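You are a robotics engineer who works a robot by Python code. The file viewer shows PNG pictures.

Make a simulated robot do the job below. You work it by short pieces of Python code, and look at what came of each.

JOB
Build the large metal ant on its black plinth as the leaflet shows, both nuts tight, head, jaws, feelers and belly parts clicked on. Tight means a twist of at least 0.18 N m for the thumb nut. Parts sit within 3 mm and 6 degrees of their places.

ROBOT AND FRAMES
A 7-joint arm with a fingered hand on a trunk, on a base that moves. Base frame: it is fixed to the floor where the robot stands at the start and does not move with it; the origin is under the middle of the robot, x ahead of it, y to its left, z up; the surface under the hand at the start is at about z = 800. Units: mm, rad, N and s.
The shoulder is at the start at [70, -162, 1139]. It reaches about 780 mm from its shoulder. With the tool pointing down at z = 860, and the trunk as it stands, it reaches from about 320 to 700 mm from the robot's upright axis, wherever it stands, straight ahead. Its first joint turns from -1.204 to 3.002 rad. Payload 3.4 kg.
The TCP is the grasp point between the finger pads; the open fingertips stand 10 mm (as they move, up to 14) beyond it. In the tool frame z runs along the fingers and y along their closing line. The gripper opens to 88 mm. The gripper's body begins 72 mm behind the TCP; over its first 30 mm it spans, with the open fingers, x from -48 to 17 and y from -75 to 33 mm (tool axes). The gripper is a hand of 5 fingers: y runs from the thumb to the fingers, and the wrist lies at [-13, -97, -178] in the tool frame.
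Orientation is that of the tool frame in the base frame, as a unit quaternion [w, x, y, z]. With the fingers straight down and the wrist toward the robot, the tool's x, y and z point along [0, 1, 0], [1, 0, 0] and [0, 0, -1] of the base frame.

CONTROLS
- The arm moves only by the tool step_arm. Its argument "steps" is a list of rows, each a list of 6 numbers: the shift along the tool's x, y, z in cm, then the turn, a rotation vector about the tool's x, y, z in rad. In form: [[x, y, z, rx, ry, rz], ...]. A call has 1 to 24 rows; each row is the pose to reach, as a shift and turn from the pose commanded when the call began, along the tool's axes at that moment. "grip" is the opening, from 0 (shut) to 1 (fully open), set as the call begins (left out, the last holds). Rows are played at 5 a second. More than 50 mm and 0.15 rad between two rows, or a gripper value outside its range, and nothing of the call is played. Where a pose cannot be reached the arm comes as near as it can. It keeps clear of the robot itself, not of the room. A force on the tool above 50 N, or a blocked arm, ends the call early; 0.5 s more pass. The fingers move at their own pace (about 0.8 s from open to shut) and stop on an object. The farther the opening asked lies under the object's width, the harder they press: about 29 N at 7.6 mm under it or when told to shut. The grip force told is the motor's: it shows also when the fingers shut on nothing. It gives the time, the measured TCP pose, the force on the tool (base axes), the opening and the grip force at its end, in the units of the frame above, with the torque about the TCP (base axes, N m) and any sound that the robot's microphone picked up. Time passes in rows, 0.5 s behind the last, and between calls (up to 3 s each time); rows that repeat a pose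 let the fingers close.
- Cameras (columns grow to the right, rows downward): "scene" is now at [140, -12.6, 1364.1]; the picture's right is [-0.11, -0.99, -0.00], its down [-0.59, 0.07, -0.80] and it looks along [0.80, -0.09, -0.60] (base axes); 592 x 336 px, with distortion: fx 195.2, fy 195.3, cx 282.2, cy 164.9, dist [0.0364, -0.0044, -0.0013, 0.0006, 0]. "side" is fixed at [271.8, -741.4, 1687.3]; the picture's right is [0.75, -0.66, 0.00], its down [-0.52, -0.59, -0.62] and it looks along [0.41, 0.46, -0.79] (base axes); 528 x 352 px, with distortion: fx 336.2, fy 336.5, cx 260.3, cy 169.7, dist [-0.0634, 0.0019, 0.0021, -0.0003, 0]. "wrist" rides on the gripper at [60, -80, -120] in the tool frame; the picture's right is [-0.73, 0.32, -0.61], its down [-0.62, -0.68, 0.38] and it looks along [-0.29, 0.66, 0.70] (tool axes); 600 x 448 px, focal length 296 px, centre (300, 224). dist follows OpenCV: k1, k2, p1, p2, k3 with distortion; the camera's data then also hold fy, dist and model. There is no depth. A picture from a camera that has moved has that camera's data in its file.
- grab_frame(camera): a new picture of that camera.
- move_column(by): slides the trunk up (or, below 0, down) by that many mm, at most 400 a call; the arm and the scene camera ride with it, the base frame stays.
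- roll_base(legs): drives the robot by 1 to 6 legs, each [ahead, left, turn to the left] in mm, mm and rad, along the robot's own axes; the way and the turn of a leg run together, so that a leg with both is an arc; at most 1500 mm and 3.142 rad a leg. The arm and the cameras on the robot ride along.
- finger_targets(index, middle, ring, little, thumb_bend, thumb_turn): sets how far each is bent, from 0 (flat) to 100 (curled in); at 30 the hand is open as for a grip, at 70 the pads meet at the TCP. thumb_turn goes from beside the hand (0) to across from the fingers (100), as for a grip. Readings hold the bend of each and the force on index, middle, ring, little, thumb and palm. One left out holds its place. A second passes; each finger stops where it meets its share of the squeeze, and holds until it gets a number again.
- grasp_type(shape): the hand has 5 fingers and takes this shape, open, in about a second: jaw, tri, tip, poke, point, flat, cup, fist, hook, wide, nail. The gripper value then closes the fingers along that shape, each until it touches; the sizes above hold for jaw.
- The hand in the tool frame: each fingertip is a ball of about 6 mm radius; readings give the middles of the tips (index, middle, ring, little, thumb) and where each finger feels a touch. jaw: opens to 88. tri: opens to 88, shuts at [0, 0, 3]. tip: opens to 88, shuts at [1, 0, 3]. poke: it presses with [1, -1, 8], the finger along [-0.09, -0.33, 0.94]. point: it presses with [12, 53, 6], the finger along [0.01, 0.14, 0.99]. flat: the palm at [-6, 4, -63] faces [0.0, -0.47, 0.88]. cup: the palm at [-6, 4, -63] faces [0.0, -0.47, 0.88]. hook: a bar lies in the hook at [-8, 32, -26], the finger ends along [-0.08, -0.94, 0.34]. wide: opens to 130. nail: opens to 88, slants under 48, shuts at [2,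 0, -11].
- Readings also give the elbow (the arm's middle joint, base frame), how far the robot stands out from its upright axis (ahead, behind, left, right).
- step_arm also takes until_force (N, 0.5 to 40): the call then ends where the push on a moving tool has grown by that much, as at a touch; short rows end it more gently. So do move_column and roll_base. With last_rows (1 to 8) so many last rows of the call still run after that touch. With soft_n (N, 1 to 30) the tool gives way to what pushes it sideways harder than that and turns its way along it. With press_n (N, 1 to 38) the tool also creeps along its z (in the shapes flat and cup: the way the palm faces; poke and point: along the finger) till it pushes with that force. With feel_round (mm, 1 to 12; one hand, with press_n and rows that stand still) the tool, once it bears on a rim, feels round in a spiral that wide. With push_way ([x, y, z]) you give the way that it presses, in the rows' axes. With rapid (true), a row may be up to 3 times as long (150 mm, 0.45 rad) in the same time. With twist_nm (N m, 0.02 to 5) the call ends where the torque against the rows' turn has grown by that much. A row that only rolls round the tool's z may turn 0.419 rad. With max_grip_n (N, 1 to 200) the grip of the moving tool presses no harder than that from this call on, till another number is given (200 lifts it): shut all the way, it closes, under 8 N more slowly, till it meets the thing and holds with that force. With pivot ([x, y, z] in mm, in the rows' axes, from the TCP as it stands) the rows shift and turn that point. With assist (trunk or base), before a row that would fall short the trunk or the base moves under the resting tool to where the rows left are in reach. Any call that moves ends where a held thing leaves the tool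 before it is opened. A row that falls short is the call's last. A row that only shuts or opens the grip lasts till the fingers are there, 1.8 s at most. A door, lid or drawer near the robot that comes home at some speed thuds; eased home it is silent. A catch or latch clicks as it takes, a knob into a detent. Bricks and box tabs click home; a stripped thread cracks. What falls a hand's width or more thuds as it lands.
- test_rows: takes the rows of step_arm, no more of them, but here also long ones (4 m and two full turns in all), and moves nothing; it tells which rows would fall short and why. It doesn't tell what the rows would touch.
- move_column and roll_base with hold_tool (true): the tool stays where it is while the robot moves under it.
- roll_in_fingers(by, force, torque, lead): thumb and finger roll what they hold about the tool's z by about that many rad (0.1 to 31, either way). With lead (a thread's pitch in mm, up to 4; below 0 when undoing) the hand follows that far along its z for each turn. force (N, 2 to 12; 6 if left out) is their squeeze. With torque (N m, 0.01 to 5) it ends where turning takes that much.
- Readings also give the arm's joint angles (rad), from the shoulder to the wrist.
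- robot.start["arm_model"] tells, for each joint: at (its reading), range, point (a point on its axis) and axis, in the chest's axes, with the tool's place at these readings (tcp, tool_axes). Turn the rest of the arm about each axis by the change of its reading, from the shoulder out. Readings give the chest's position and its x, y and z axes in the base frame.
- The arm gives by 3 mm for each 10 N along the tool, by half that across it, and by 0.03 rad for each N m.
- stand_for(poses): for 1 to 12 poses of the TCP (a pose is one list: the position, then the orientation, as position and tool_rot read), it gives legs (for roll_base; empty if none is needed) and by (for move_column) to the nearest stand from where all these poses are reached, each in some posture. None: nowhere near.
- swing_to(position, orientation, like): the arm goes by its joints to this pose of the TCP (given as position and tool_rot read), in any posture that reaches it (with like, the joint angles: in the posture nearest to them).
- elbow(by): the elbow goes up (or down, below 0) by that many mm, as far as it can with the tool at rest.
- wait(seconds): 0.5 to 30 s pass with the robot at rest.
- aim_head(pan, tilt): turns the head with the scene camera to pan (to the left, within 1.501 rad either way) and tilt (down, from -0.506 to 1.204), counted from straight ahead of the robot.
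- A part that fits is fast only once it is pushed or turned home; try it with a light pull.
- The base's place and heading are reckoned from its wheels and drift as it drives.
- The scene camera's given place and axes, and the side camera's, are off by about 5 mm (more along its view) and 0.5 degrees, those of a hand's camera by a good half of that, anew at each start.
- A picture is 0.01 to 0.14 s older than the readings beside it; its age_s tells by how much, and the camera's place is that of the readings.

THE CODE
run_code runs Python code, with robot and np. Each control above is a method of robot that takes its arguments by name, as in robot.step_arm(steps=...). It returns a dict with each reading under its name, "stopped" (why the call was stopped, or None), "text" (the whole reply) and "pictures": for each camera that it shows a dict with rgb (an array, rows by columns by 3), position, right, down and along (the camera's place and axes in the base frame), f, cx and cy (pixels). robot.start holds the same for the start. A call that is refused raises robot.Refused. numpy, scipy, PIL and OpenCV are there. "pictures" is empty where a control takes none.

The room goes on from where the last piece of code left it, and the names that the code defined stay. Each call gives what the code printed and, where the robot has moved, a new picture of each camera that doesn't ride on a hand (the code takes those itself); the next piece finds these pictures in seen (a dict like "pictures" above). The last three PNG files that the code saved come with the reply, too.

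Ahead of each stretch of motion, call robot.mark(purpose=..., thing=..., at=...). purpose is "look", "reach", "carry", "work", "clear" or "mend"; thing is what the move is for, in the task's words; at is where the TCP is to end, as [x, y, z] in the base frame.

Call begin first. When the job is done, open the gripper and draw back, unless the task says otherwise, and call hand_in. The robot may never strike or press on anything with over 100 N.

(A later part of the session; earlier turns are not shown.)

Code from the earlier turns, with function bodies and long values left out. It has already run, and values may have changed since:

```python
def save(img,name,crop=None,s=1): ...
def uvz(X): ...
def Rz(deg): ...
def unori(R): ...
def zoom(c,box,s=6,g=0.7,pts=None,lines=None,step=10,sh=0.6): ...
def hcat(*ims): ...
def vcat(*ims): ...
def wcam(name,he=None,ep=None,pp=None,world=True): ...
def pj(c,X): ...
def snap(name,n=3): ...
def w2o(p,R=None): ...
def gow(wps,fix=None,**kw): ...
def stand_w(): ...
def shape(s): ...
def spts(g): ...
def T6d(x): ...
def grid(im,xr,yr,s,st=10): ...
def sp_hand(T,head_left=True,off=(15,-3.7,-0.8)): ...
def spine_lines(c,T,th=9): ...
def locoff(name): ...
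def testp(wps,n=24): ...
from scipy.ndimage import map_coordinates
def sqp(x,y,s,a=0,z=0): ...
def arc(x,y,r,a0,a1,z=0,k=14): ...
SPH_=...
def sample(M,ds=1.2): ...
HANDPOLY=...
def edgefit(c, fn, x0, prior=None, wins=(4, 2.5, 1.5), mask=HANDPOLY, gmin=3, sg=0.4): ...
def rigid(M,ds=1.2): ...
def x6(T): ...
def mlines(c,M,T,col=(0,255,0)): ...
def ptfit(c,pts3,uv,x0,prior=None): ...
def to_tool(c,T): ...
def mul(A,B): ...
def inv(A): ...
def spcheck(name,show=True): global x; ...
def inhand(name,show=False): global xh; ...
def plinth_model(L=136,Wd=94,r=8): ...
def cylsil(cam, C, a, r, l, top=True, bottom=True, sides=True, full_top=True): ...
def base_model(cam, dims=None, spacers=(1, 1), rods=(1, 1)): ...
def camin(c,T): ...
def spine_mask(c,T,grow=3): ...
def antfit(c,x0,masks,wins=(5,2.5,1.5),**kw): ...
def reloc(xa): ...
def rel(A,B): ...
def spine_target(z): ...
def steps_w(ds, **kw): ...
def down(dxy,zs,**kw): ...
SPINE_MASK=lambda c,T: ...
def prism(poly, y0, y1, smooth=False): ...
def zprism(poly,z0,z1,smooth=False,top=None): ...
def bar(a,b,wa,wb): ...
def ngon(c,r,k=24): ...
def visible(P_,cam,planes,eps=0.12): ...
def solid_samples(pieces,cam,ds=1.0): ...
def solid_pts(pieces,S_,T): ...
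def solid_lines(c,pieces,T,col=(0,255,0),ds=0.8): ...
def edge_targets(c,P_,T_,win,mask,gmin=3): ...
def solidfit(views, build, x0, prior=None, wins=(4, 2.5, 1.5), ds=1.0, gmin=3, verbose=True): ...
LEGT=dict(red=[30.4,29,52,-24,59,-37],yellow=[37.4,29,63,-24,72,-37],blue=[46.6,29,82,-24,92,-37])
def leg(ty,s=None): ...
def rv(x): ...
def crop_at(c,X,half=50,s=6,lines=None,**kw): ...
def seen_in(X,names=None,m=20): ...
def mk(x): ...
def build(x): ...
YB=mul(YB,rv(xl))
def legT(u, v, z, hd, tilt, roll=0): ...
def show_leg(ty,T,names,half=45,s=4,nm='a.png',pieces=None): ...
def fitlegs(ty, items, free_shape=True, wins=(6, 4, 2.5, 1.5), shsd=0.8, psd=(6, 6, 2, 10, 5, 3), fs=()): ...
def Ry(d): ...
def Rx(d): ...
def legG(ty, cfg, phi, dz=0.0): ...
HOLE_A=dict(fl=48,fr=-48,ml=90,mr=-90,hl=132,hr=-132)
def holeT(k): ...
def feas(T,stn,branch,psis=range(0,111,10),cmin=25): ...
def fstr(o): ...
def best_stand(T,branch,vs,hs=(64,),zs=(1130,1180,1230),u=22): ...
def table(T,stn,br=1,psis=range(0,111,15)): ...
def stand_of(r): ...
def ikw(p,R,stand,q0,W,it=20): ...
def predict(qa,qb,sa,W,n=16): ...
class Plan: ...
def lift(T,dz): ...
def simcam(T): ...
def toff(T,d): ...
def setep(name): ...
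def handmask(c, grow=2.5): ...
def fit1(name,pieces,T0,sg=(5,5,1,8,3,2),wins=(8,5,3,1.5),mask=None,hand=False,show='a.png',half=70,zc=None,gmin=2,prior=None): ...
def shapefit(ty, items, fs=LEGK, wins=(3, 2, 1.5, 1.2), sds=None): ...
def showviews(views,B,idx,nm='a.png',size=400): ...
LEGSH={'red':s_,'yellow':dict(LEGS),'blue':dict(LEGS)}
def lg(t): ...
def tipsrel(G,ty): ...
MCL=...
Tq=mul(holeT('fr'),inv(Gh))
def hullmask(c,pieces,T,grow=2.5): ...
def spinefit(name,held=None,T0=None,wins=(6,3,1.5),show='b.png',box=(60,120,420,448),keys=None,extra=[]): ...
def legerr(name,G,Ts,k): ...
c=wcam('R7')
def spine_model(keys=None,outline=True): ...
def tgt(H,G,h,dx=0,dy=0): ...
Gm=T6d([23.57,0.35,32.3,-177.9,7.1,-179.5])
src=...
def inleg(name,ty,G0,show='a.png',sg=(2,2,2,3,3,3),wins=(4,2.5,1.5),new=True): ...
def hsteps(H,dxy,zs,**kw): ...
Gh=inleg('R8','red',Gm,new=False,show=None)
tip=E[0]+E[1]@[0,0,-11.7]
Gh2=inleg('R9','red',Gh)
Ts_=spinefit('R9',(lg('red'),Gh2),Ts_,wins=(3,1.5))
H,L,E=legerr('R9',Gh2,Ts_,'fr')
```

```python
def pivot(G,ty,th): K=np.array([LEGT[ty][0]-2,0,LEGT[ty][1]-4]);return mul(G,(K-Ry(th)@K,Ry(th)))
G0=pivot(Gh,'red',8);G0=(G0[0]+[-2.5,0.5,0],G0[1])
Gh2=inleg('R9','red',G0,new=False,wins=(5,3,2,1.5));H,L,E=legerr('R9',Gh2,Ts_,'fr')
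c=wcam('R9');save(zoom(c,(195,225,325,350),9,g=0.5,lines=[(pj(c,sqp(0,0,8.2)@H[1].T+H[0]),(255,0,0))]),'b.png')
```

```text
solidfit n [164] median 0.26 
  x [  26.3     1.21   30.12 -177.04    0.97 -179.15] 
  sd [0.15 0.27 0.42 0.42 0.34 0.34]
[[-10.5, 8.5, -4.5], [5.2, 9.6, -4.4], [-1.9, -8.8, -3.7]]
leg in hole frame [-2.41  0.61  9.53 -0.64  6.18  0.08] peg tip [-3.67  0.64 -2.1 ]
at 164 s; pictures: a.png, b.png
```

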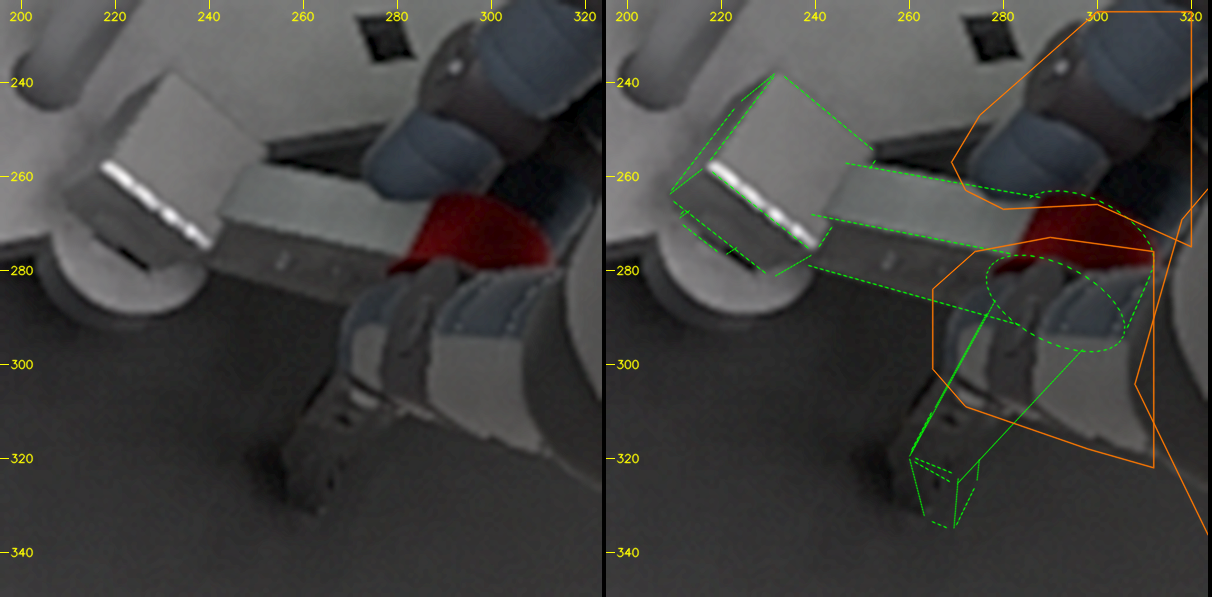

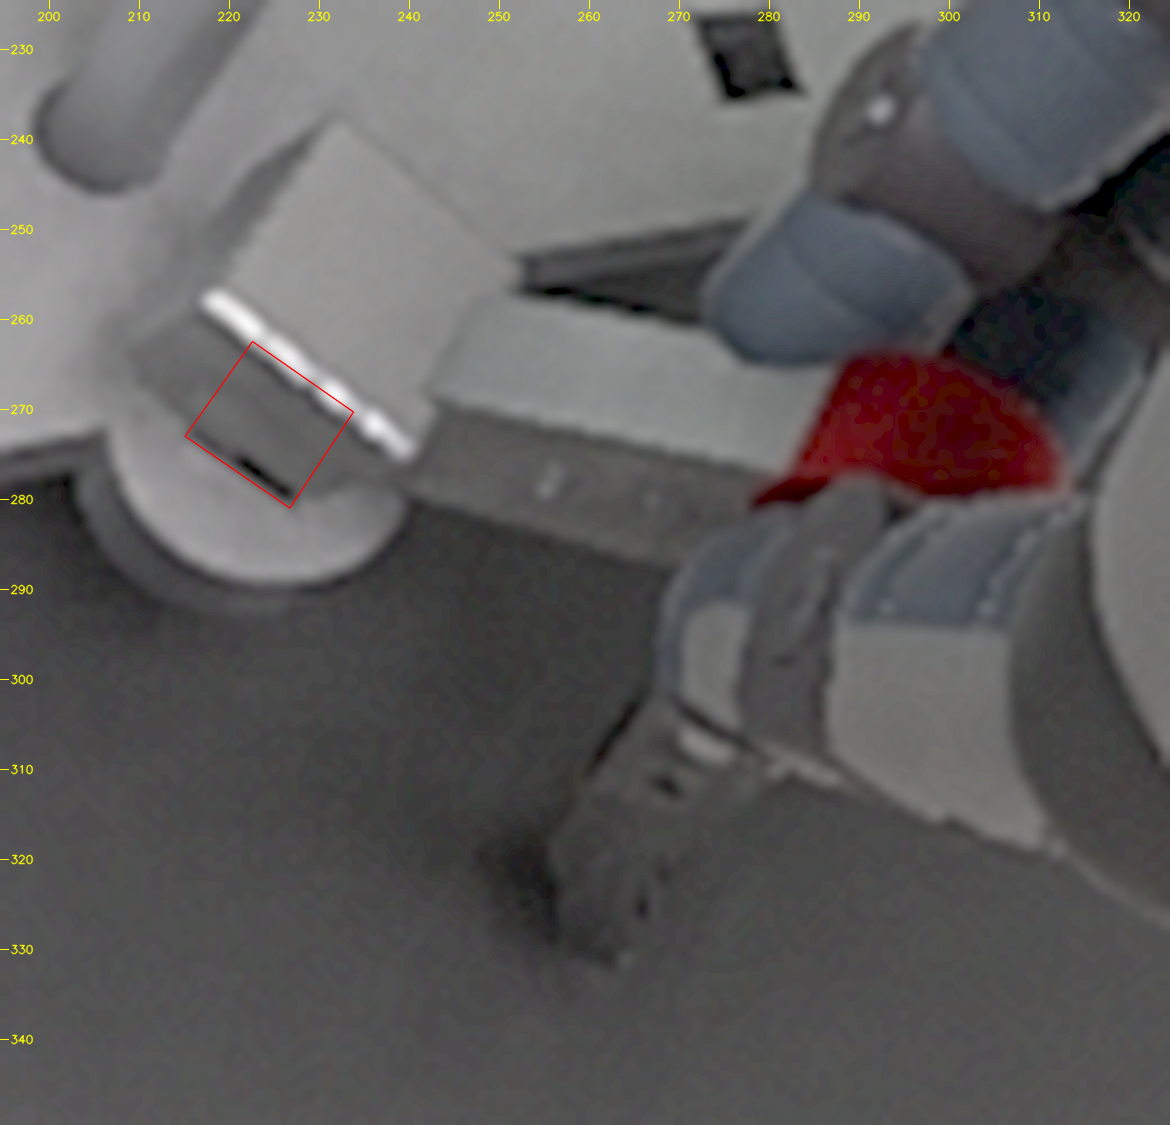

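```python
def stretch(c,box,s,lo,hi,lines=None,step=5):
    c2=dict(c);c2['rgb']=np.clip((c['rgb'].astype(float)-lo)*255/(hi-lo),0,255).astype(np.uint8);return zoom(c2,box,s,g=1.0,lines=lines,step=step,sh=0.3)
ims=[]
for n,lo,hi in (('R5',70,150),('R7',20,120),('R8',20,120),('R9',20,120)):
    c=wcam(n);ims.append(stretch(c,(204,256,244,292),15,lo,hi))
save(vcat(hcat(*ims[:2]),hcat(*ims[2:])),'a.png')
ims=[]
for n in ('G5g','G5b','G4d','R2'):
    c=wcam(n);uv=pj(c,YB[0]+YB[1]@[0,0,-2]);ims.append(zoom(c,(uv[0]-22,uv[1]-20,uv[0]+22,uv[1]+20),13,step=10))
save(vcat(hcat(*ims[:2]),hcat(*ims[2:])),'b.png')
```

```text
at 164 s; pictures: a.png, b.png
```

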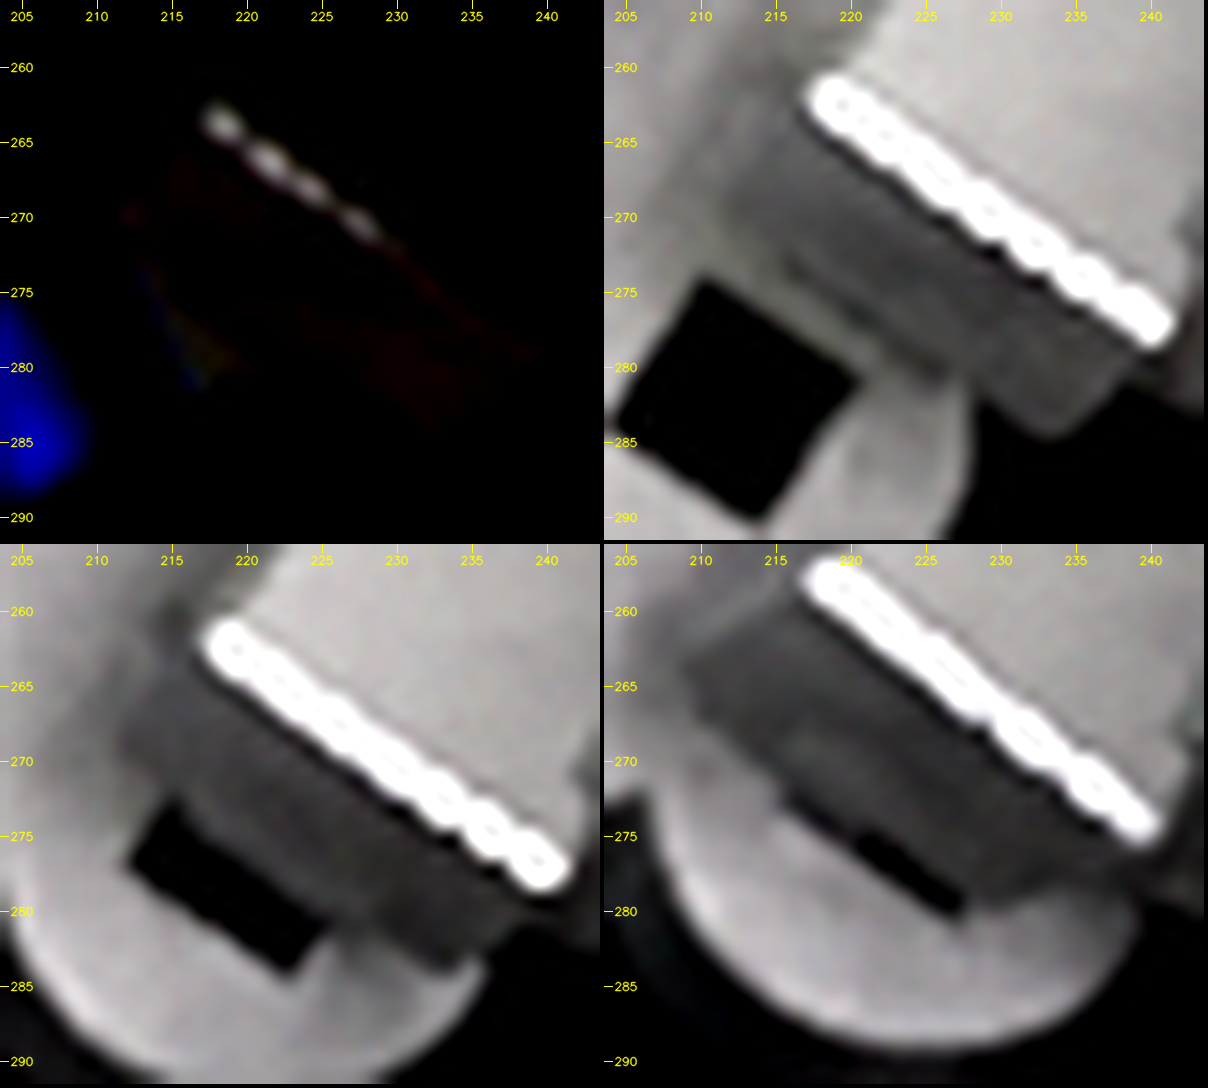

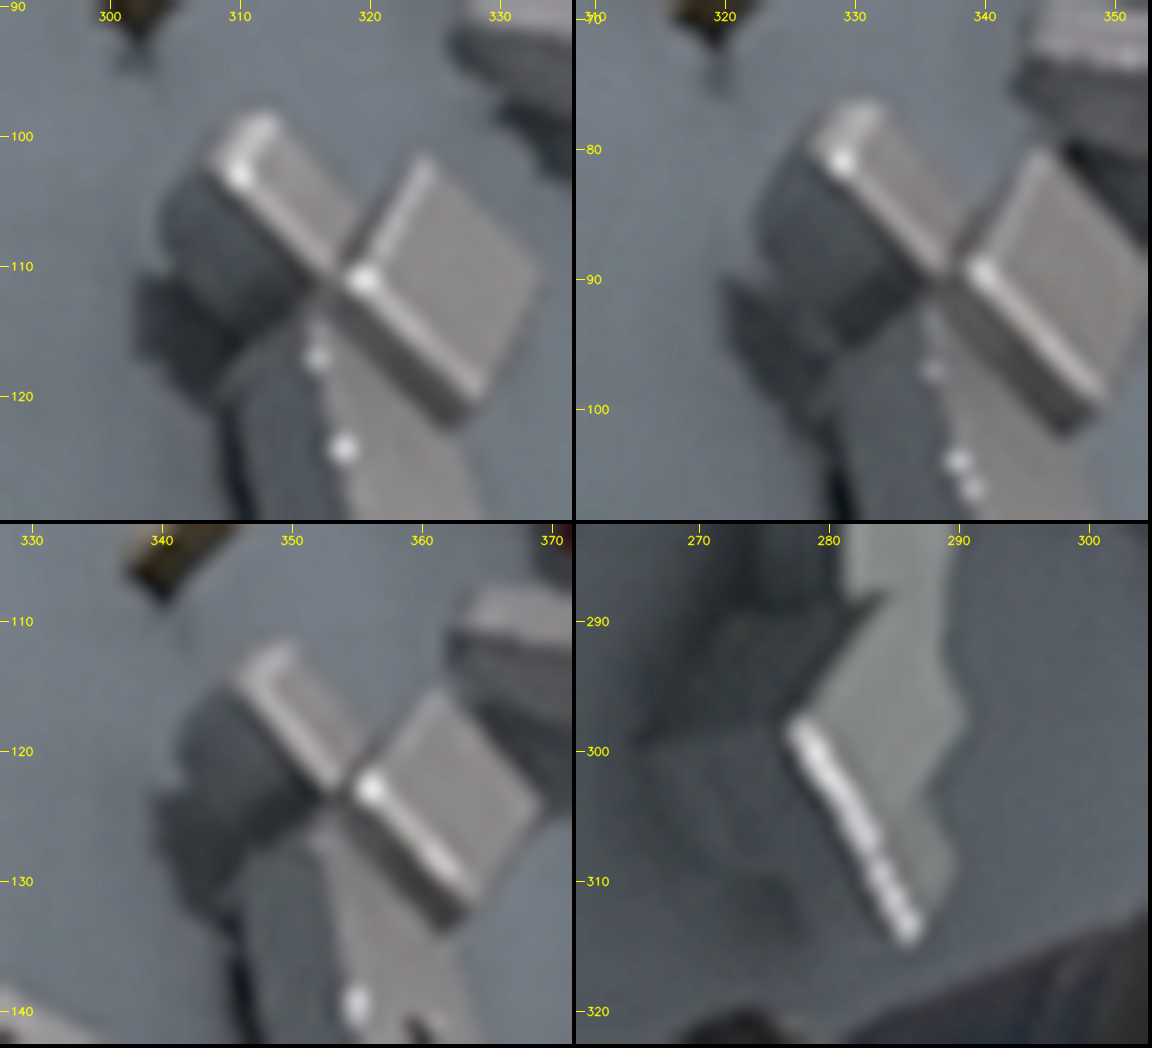

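```python
def prof(c,H,xs,ys,z=0):
    G=c['rgb'].astype(np.float32).mean(2);out=[]
    for y in ys:
        uv=pj(c,np.array([[x,y,z] for x in xs])@H[1].T+H[0]);out.append(map_coordinates(G,[uv[:,1],uv[:,0]],order=3).mean())
    return np.array(out)
ys=np.arange(-6,-0.4,.4);c=wcam('R9')
print('y    ',ys.round(1))
for xs in ((-7,-5),(-3.3,-1),(1.2,3.2),(5,5.5)): print(xs,prof(c,H,np.linspace(*xs,8),ys).round())
T8_=spinefit('R8',(lg('red'),Gh),Ts_,wins=(3,1.5),show=None);H8,L8,E8=legerr('R8',Gh,T8_,'fr');c=wcam('R8');ys=np.arange(-6,4,.4);print('y    ',ys.round(1))
for xs in ((-2,2),): print(xs,prof(c,H8,np.linspace(*xs,8),ys).round())
Hm=mul(T8_,(np.r_[SPH_['mr'],0.],Rz(-90)));print('mr',prof(c,Hm,np.linspace(-2,2,8),ys).round())
print(camin(wcam('R9'),H),camin(wcam('R8'),H8))
```

```text
y     [-6.  -5.6 -5.2 -4.8 -4.4 -4.  -3.6 -3.2 -2.8 -2.4 -2.  -1.6 -1.2 -0.8]
(-7, -5) [78. 75. 73. 71. 69. 67. 62. 52. 44. 41. 42. 42. 42. 42.]
(-3.3, -1) [80. 81. 83. 81. 69. 47. 32. 32. 37. 41. 44. 45. 45. 44.]
(1.2, 3.2) [78. 76. 75. 72. 62. 40. 18. 14. 26. 36. 39. 39. 39. 38.]
(5, 5.5) [83. 83. 81. 77. 73. 70. 69. 65. 56. 47. 42. 38. 36. 35.]
edgefit n 579 median 0.14 x [698.73   1.38 845.71 -80.69  -0.05   0.88] sd [0.08 0.04 0.19 0.06 0.13 0.21]
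leg in hole frame [-0.15 -0.48 15.46  0.33  0.7  -0.23] peg tip [-0.29 -0.53  3.77]
y     [-6.  -5.6 -5.2 -4.8 -4.4 -4.  -3.6 -3.2 -2.8 -2.4 -2.  -1.6 -1.2 -0.8 -0.4  0.   0.4  0.8  1.2  1.6  2.   2.4  2.8  3.2  3.6]
(-2, 2) [87. 87. 86. 83. 71. 47. 21.  7.  6.  7.  7. 13. 24. 35. 42. 44. 44. 42. 40. 40. 39. 40. 41. 43. 44.]
mr [115. 116. 119. 121. 104.  62.  20.   7.  10.  10.  11.  10.  10.  10.  10.   9.   9.   8.   8.   8.  12.  21.  25.  22.  30.]
[-12.86 -81.44 163.87] [-12.89 -82.09 172.18]
at 164 s; pictures: none, as the robot has not moved
```

```python
names=['G5g','G5b','G4d','G5','G5e','G4b']
def sq2(a,b): return [(-a,-b),(a,-b),(a,b),(-a,b)]
def hip(bx,by,hb,pw,lp,ch,cw): return [zprism(sq2(bx,by),0,hb),zprism(sq2(pw,pw),-lp+ch,0.3),zprism(sq2(pw-cw,pw-cw),-lp,-lp+ch+.01,top=sq2(pw,pw))]
sy=LEGSH['yellow']
ims=[]
for n in names[:3]:
    c=wcam(n);x0=x6(YB)
    x=solidfit([(c,HANDPOLY)],lambda x:[(leg('yellow',sy)[2:]+[lg('yellow')[0]],mul(YB,rv(x)))],np.zeros(6),lambda x:x/[3,3,3,1,1,1],wins=(3,1.5),verbose=False);T=mul(YB,rv(x));print(x)
    uv=pj(c,T[0]+T[1]@[0,0,0]);b=(uv[0]-19,uv[1]-19,uv[0]+19,uv[1]+19)
    ims.append(vcat(stretch(c,b,11,20,150),stretch(c,b,11,20,150,lines=solid_lines(c,hip(7.7,7.7,11.5,3.5,11.5,1.5,1.0),T,ds=.5))))
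save(hcat(*ims),'a.png')
```

```text
[-0.44  1.08  0.35  0.1   0.22  0.48]
[-1.23  0.42  1.44 -0.23  0.06  0.85]
[-1.42  0.79 -0.   -0.06 -0.16  0.78]
at 164 s; pictures: a.png
```

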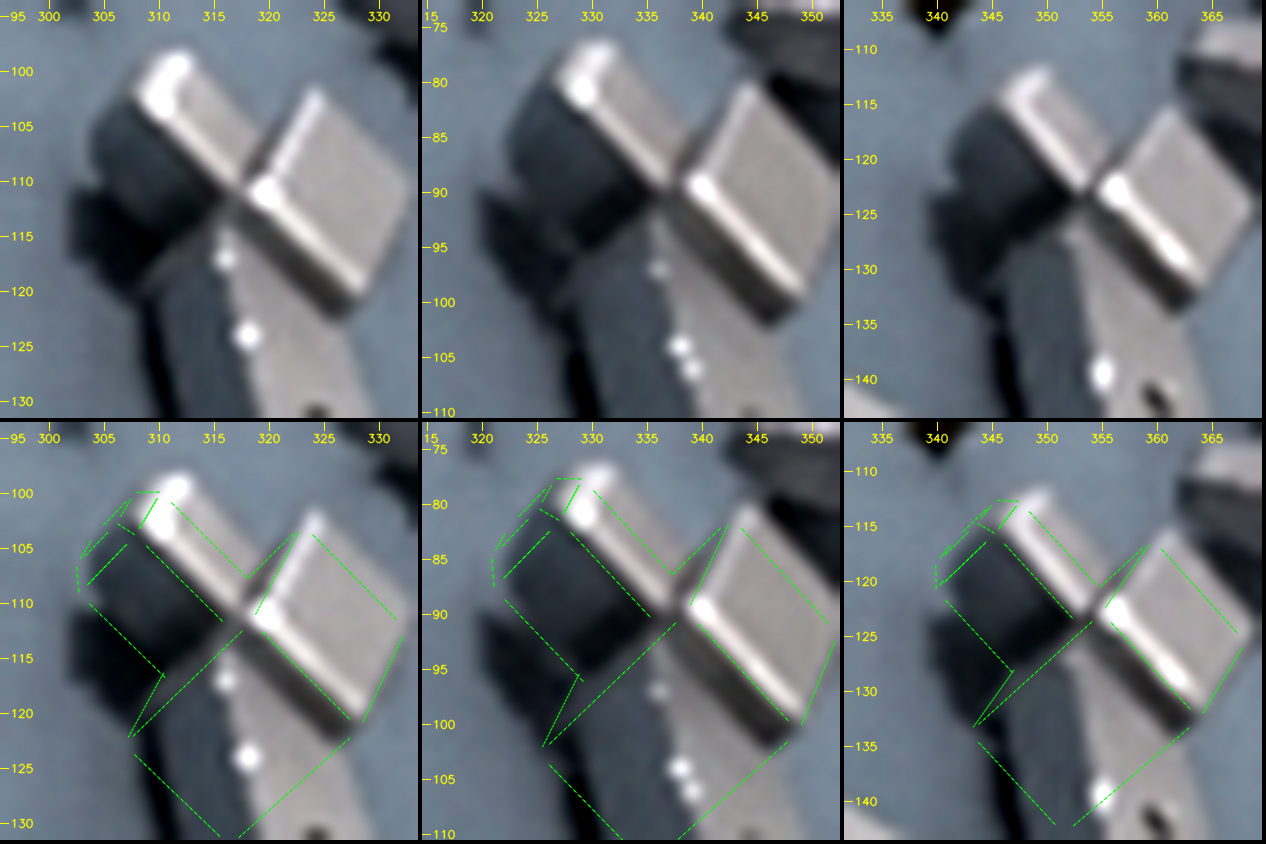

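```python
robot.mark(purpose='mend',thing='red-knee leg',at=[float(a) for a in w2o(Tq[0])])
r=hsteps(H,[1.0,0.4],[-2,-4,-5,-5],grip=0.0,max_grip_n=13)
Gh2=inleg('R10','red',pivot(Gh,'red',4),wins=(6,4,2,1.5));Ts_=spinefit('R10',(lg('red'),Gh2),Ts_,wins=(3,1.5),show=None);H,L,E=legerr('R10',Gh2,Ts_,'fr')
```

```text
t 165.0 F [0.3, -0.6, 0.0] T [0.01, -0.01, 0.01] w 3.7 ff 11.1 [6.6, 5.6, 0.1, 0.0, 11.7, 0.0] q [0.194, 1.876, -1.014, 1.906, -2.393, 0.902, -0.771]
   > touch: [[7.2, 5.5, 3.0], [-6.8, 4.8, 3.3], -, -, [0.9, -3.9, 3.0]]
   moved [ 0.61 -0.89  3.4 ] world [664.36 -54.29 886.  ] [-36.1    0.16   7.74] clear 19
solidfit n [269] median 0.34 
  x [  26.76    1.43   29.41 -177.03   -0.43 -180.34] 
  sd [0.12 0.25 0.36 0.33 0.2  0.28]
[[-9.9, 7.0, -3.6], [4.5, 9.3, -3.4], [-3.2, -8.0, -3.4]]
edgefit n 583 median 0.15 x [698.05   2.23 846.6  -80.48   0.03   0.67] sd [0.07 0.04 0.17 0.06 0.12 0.2 ]
leg in hole frame [-1.78  1.5  14.12 -0.66  7.64 -1.01] peg tip [-3.34  1.31  2.52]
at 165 s; pictures: scene, side, a.png
```

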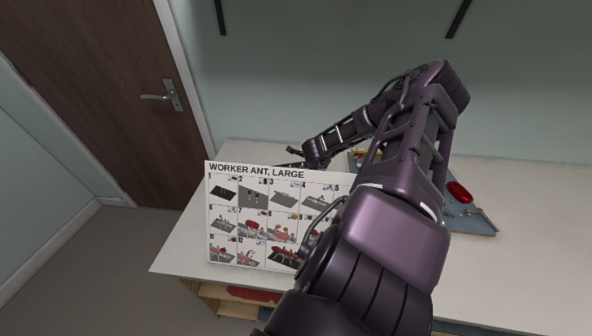

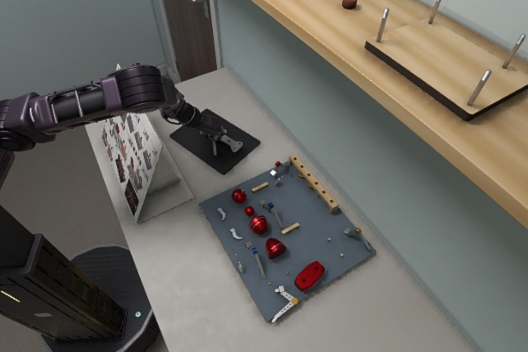

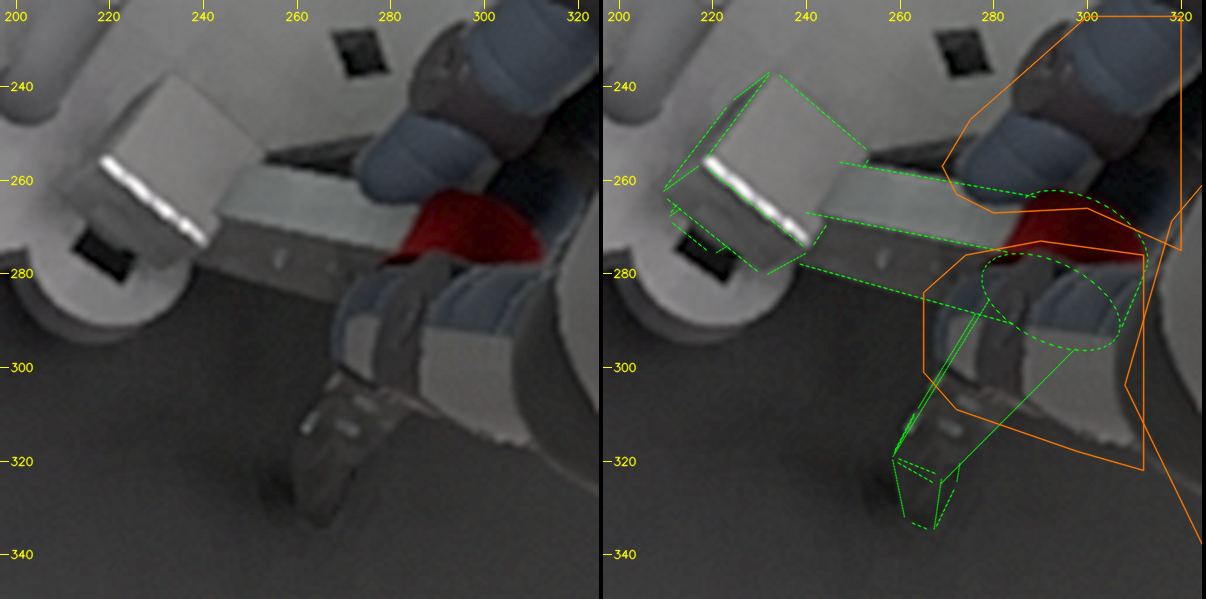

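```python
G10=Gh2;T10=Ts_;H10=H
LEGSH['red'].update(lp=10.3,pw=3.4)
G9=inleg('R9','red',pivot(G10,'red',1.5),new=False,wins=(3,2,1.5),show='a.png');T9=spinefit('R9',(lg('red'),G9),Ts_,wins=(3,1.5),show=None);H9,L9,E9=legerr('R9',G9,T9,'fr')
G10=inleg('R10','red',G10,new=False,wins=(2,1.5),show='b.png');legerr('R10',G10,T10,'fr')
ys=np.arange(-6,4,.4);print('y    ',ys.round(1));c=wcam('R10')
for xs in ((-3,-1.5),(2,3.3)): print(xs,prof(c,H10,np.linspace(*xs,8),ys).round())
print(camin(c,H10),camin(wcam('R9'),H9))
```

```text
solidfit n [248] median 0.28 
  x [  27.66    0.07   28.41 -178.74   -3.03  179.72] 
  sd [0.12 0.24 0.36 0.3  0.2  0.26]
[[-10.0, 7.8, -3.8], [4.4, 9.7, -2.9], [-3.8, -7.3, -3.2]]
edgefit n 564 median 0.15 x [697.46   1.83 847.04 -80.63   0.     0.78] sd [0.08 0.04 0.18 0.06 0.13 0.21]
leg in hole frame [-3.49 -0.56 11.41  1.02 10.2  -0.84] peg tip [-5.56 -0.76 -0.11]
solidfit n [266] median 0.33 
  x [  26.79    1.41   29.36 -177.03   -0.39  179.65] 
  sd [0.12 0.24 0.35 0.32 0.19 0.27]
[[-9.9, 7.0, -3.7], [4.5, 9.3, -3.5], [-3.2, -7.9, -3.4]]
leg in hole frame [-1.81  1.48 14.16 -0.66  7.61 -1.01] peg tip [-3.36  1.29  2.57]
y     [-6.  -5.6 -5.2 -4.8 -4.4 -4.  -3.6 -3.2 -2.8 -2.4 -2.  -1.6 -1.2 -0.8 -0.4  0.   0.4  0.8  1.2  1.6  2.   2.4  2.8  3.2  3.6]
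(-3, -1.5) [100. 100. 101.  99.  84.  55.  24.   8.   7.   8.   8.   8.   7.   8.  14.  24.  34.  40.  44.  49.  52.  53.  52.  51.  48.]
(2, 3.3) [90. 91. 92. 89. 76. 50. 21.  5.  4.  6.  7.  8.  8.  9.  8.  9. 16. 28. 40. 45. 46. 46. 45. 45. 45.]
[-11.69 -81.05 167.55] [-12.86 -81.45 163.86]
at 165 s; pictures: a.png, b.png
```

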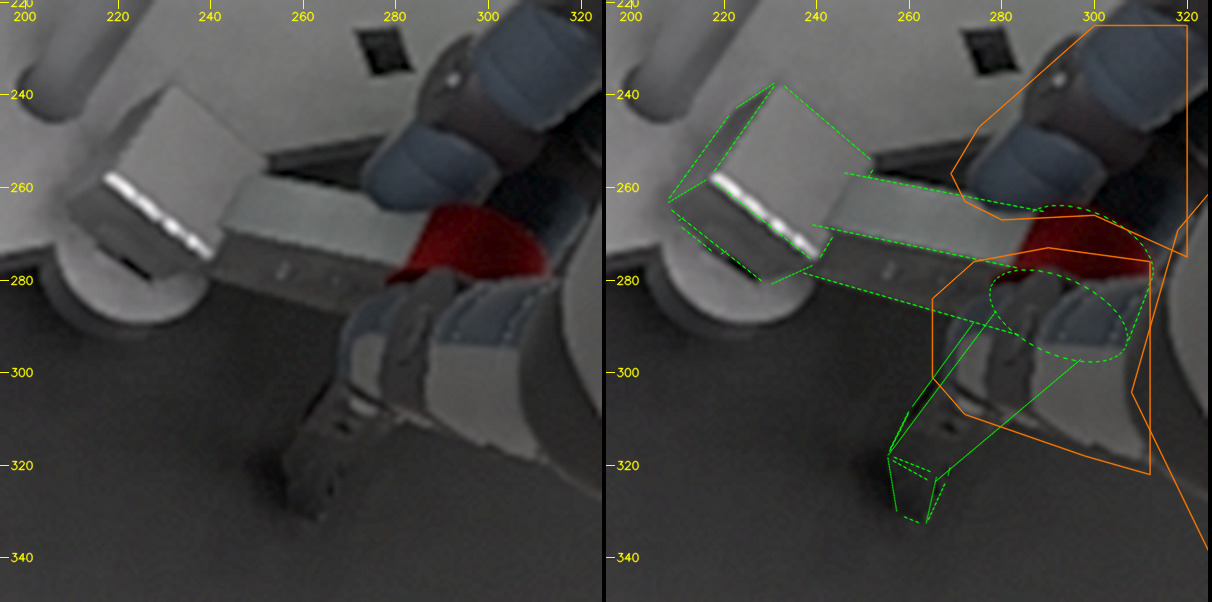

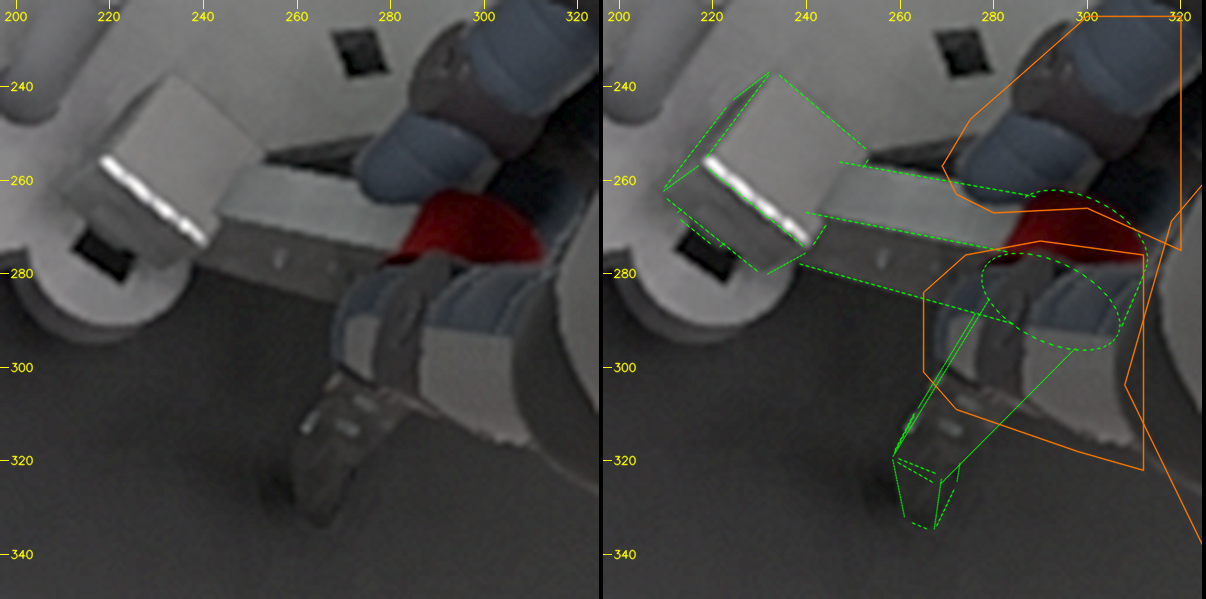

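```python
LEGSH['red'].update(lp=11.0,pw=3.3)
Gh=G10;Tn=tgt(H10,Gh,14.0,1.0,0);print(uvz(Tn[0]),unori(Tn[1]));Plan().go([Tn])
r=gow([Tn],v=5,w=0.05,fix=0)
Gh=inleg('R11','red',Gh,wins=(3,2,1.5));Ts_=spinefit('R11',(lg('red'),Gh),Ts_,wins=(4,2,1.5),show=None);H,L,E=legerr('R11',Gh,Ts_,'fr');legerr('R11',G10,Ts_,'fr')
ys=np.arange(-6,4,.4);print('y    ',ys.round(1));c=wcam('R11')
for xs in ((-2,2),): print(xs,prof(c,H,np.linspace(*xs,8),ys).round())
save(stretch(c,(200,250,250,295),15,10,130,lines=[(pj(c,sqp(0,0,8.1)@H[1].T+H[0]),(255,0,0))]),'b.png')
```

```text
[661.8   71.53 889.62] [-35.51   0.78   0.08]
go       ok clr  19 mg 0.36 |q6| 0.91 [ 0.16  1.83 -0.89  1.86 -2.27  1.05 -0.98] psi 49 clr 28 [662.  72. 890.] [-36.   1.   0.]
t 166.5 F [0.1, 0.5, -1.0] T [-0.02, 0.0, 0.03] w 3.7 ff 12.2 [6.8, 5.5, 0.0, 0.1, 11.6, 0.1] q [0.159, 1.833, -0.888, 1.874, -2.276, 1.065, -0.965]
   > touch: [[6.8, 4.6, 3.3], [-6.8, 4.7, 2.9], -, -, [0.8, -4.3, 3.0]]
   world [662.44 -52.21 889.1 ] [-35.83   0.97   0.15] err [-1.13  0.39 -0.52] psi 49 clear 26
solidfit n [269] median 0.28 
  x [  26.76    1.8    29.45 -176.59   -0.41  180.15] 
  sd [0.12 0.24 0.37 0.32 0.19 0.26]
[[-9.9, 7.0, -3.7], [4.5, 9.4, -3.5], [-3.1, -7.9, -3.3]]
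edgefit n 581 median 0.16 x [697.15   2.31 845.77 -80.62   0.23   0.75] sd [0.08 0.05 0.19 0.05 0.11 0.21]
leg in hole frame [ 0.82  0.35 14.4  -0.61 -0.09  0.79] peg tip [0.84 0.51 2.7 ]
leg in hole frame [ 0.8  -0.04 14.48 -0.17 -0.12  0.29] peg tip [0.83 0.02 2.78]
y     [-6.  -5.6 -5.2 -4.8 -4.4 -4.  -3.6 -3.2 -2.8 -2.4 -2.  -1.6 -1.2 -0.8 -0.4  0.   0.4  0.8  1.2  1.6  2.   2.4  2.8  3.2  3.6]
(-2, 2) [72. 71. 71. 69. 59. 38. 17.  6.  6.  7.  7.  9. 20. 35. 46. 49. 46. 43. 40. 40. 41. 41. 40. 39. 38.]
at 167 s; pictures: scene, side, a.png, b.png
```

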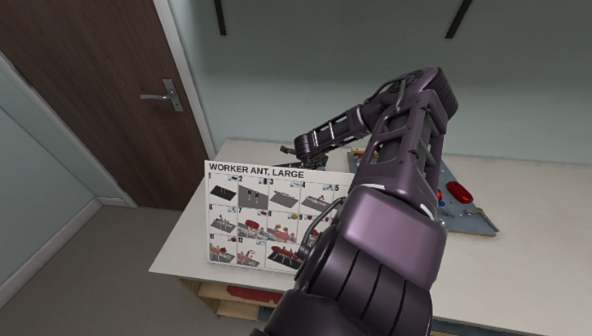

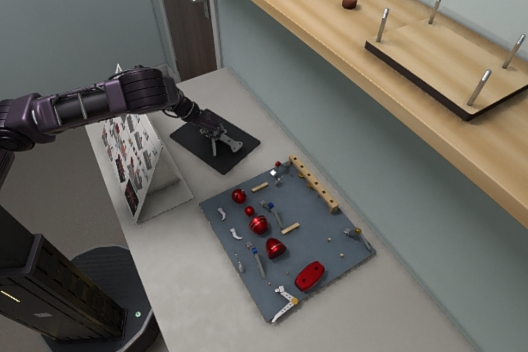

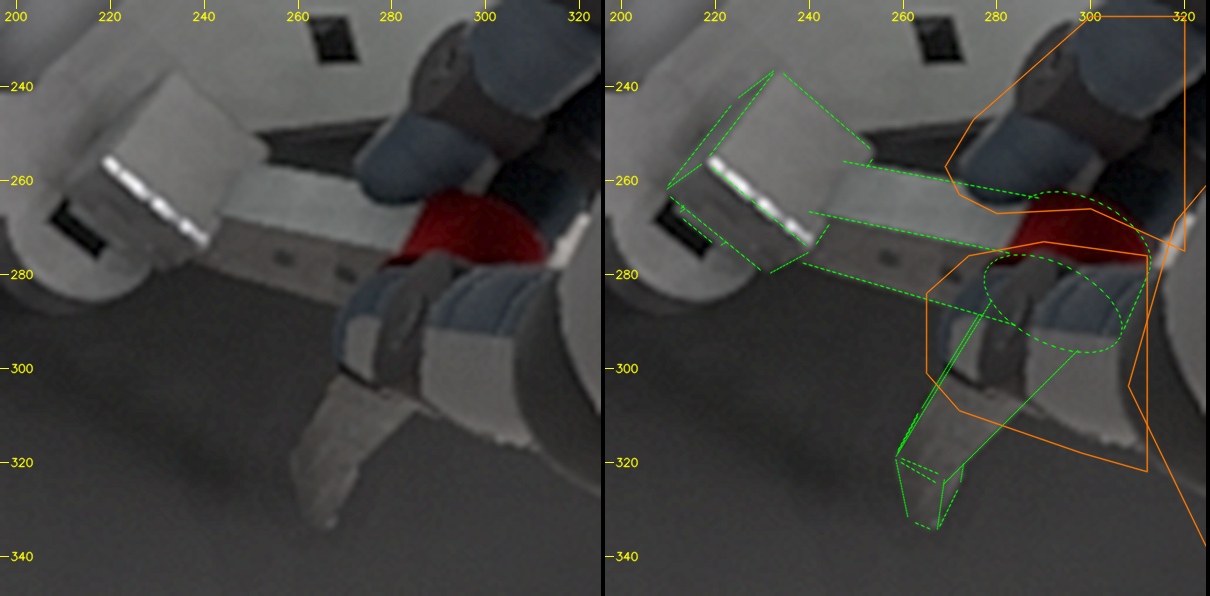

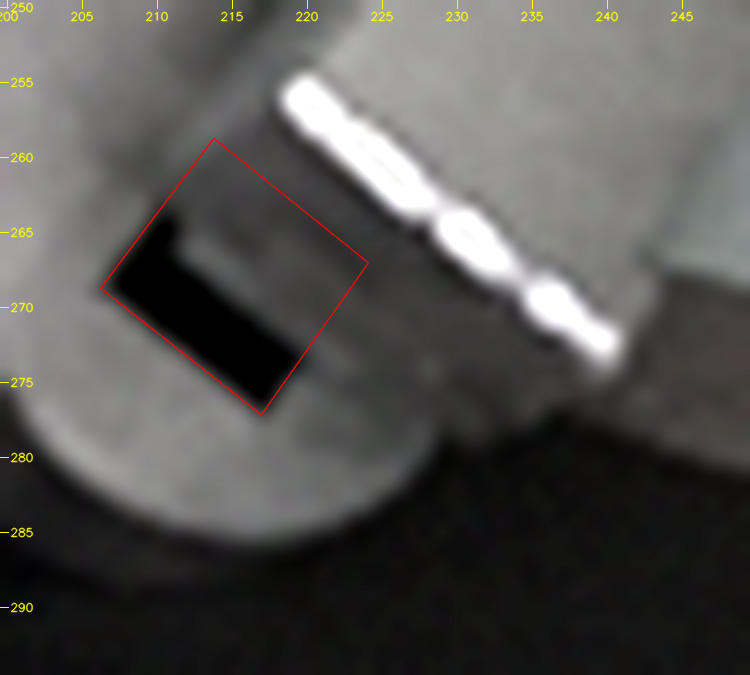

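```python
G11=Gh
r=hsteps(H,[-0.2,-0.65],[0.8,1.6,2.4,3.2])
def look(name,G,ty,k,sil=True):
    global Ts_,H,E
    G=inleg(name,ty,G,wins=(4,2,1.5));Ts_=spinefit(name,(lg(ty),G),Ts_,wins=(4,2,1.5),show=None);H,L,E=legerr(name,G,Ts_,k)
    c=wcam(name)
    if sil:
        ys=np.arange(-6,1,.4);print('y    ',ys.round(1));print('     ',prof(c,H,np.linspace(-2,2,8),ys).round(),camin(c,H).round())
        uv=pj(c,H[0]);save(stretch(c,(uv[0]-22,uv[1]-22,uv[0]+28,uv[1]+22),15,10,130,lines=[(pj(c,sqp(0,0,8.1)@H[1].T+H[0]),(255,0,0))]),'b.png')
    return G
Gh=look('R12',Gh,'red','fr')
```

```text
t 167.6 F [-0.5, -1.2, -0.2] T [-0.01, -0.01, 0.02] w 3.7 ff 12.6 [6.7, 5.6, 0.0, 0.0, 11.5, 0.0] q [0.155, 1.82, -0.887, 1.869, -2.285, 1.068, -0.962]
   > touch: [[6.3, 5.1, 3.8], [-6.7, 4.9, 3.3], -, -, [0.7, -4.4, 2.2]]
   moved [ 0.6  -0.29 -3.7 ] world [663.04 -52.5  885.4 ] [-35.83   0.97   0.15] clear 25
solidfit n [261] median 0.31 
  x [  26.83    1.42   29.13 -177.26   -0.59 -180.11] 
  sd [0.13 0.27 0.4  0.35 0.2  0.29]
[[-9.9, 7.1, -3.9], [4.5, 9.3, -3.6], [-3.3, -7.9, -3.6]]
edgefit n 570 median 0.15 x [698.07   1.6  845.73 -80.63   0.3    0.79] sd [0.08 0.05 0.2  0.05 0.11 0.21]
leg in hole frame [ 0.67 -0.57 11.12  0.07 -0.    0.56] peg tip [ 0.68 -0.46 -0.58]
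y     [-6.  -5.6 -5.2 -4.8 -4.4 -4.  -3.6 -3.2 -2.8 -2.4 -2.  -1.6 -1.2 -0.8 -0.4  0.   0.4  0.8]
      [60. 59. 59. 57. 49. 31. 19. 23. 32. 37. 38. 38. 39. 40. 40. 39. 38. 36.] [-29. -87. 160.]
at 168 s; pictures: scene, side, a.png, b.png
```

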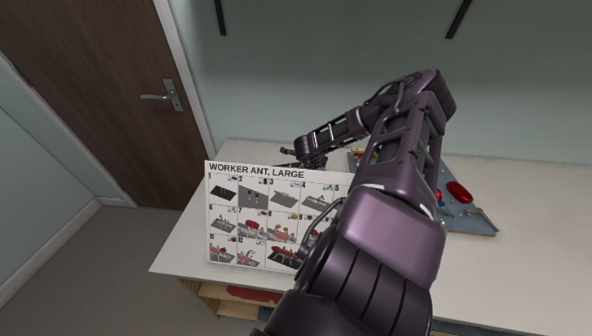

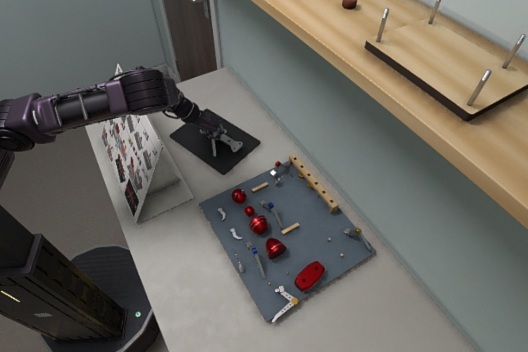

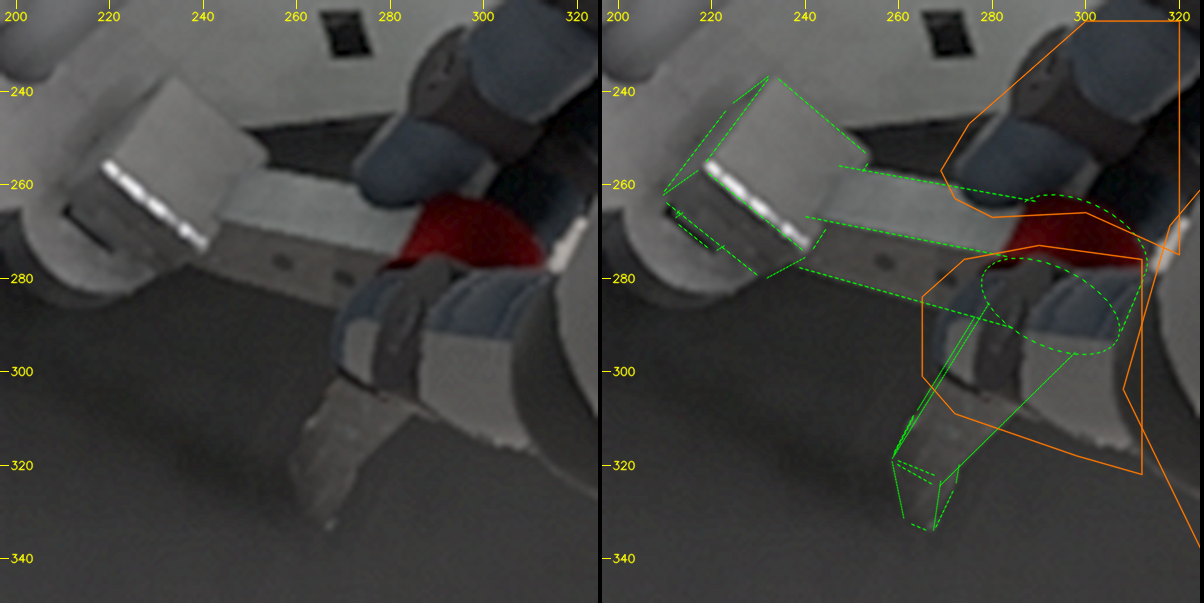

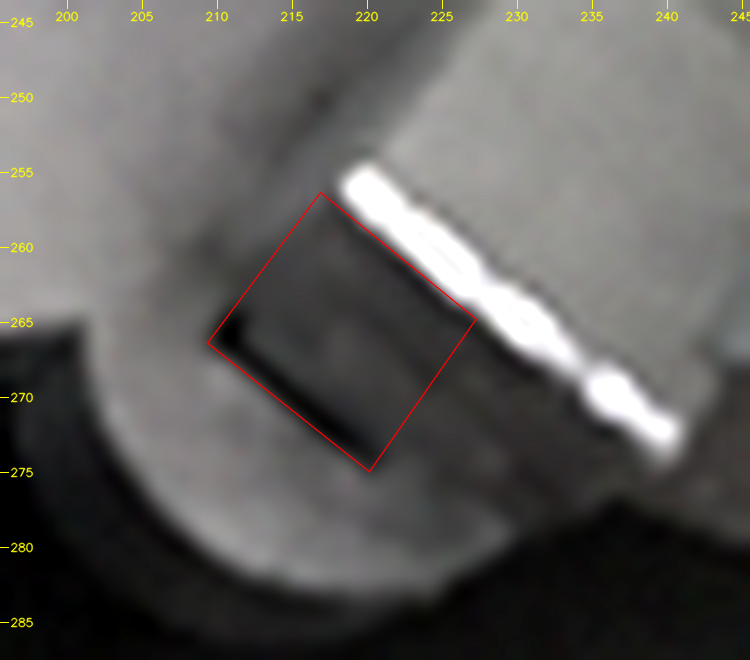

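```python
r=hsteps(H,[-0.2,0.],[0.6,1.2,2,3])
Gh=look('R13',Gh,'red','fr')
```

```text
t 168.7 F [1.0, 0.1, 0.3] T [0.03, -0.02, 0.01] w 3.7 ff 12.0 [7.4, 5.8, 0.0, 0.0, 11.4, 0.0] q [0.152, 1.812, -0.888, 1.864, -2.292, 1.068, -0.96]
   > touch: [[7.5, 4.5, 3.0], [-7.2, 5.3, 2.8], -, -, [-0.2, -4.5, 3.5]]
   moved [ 0.8  -0.09 -2.3 ] world [663.84 -52.59 883.1 ] [-35.83   0.97   0.15] clear 24
solidfit n [253] median 0.28 
  x [  27.08    1.52   29.1  -176.91   -0.96  179.78] 
  sd [0.12 0.23 0.35 0.3  0.2  0.26]
[[-9.8, 7.0, -3.8], [4.6, 9.3, -3.4], [-3.1, -7.9, -3.4]]
edgefit n 566 median 0.16 x [698.63   1.28 846.87 -80.62   0.24   0.84] sd [0.08 0.05 0.19 0.05 0.11 0.21]
leg in hole frame [ 0.13 -0.45  7.68 -0.28  0.37  0.36] peg tip [ 0.06 -0.37 -4.02]
y     [-6.  -5.6 -5.2 -4.8 -4.4 -4.  -3.6 -3.2 -2.8 -2.4 -2.  -1.6 -1.2 -0.8 -0.4  0.   0.4  0.8]
      [49. 49. 49. 47. 39. 29. 28. 34. 37. 38. 38. 36. 34. 33. 34. 35. 36. 36.] [-30. -86. 156.]
at 169 s; pictures: scene, side, a.png, b.png
```

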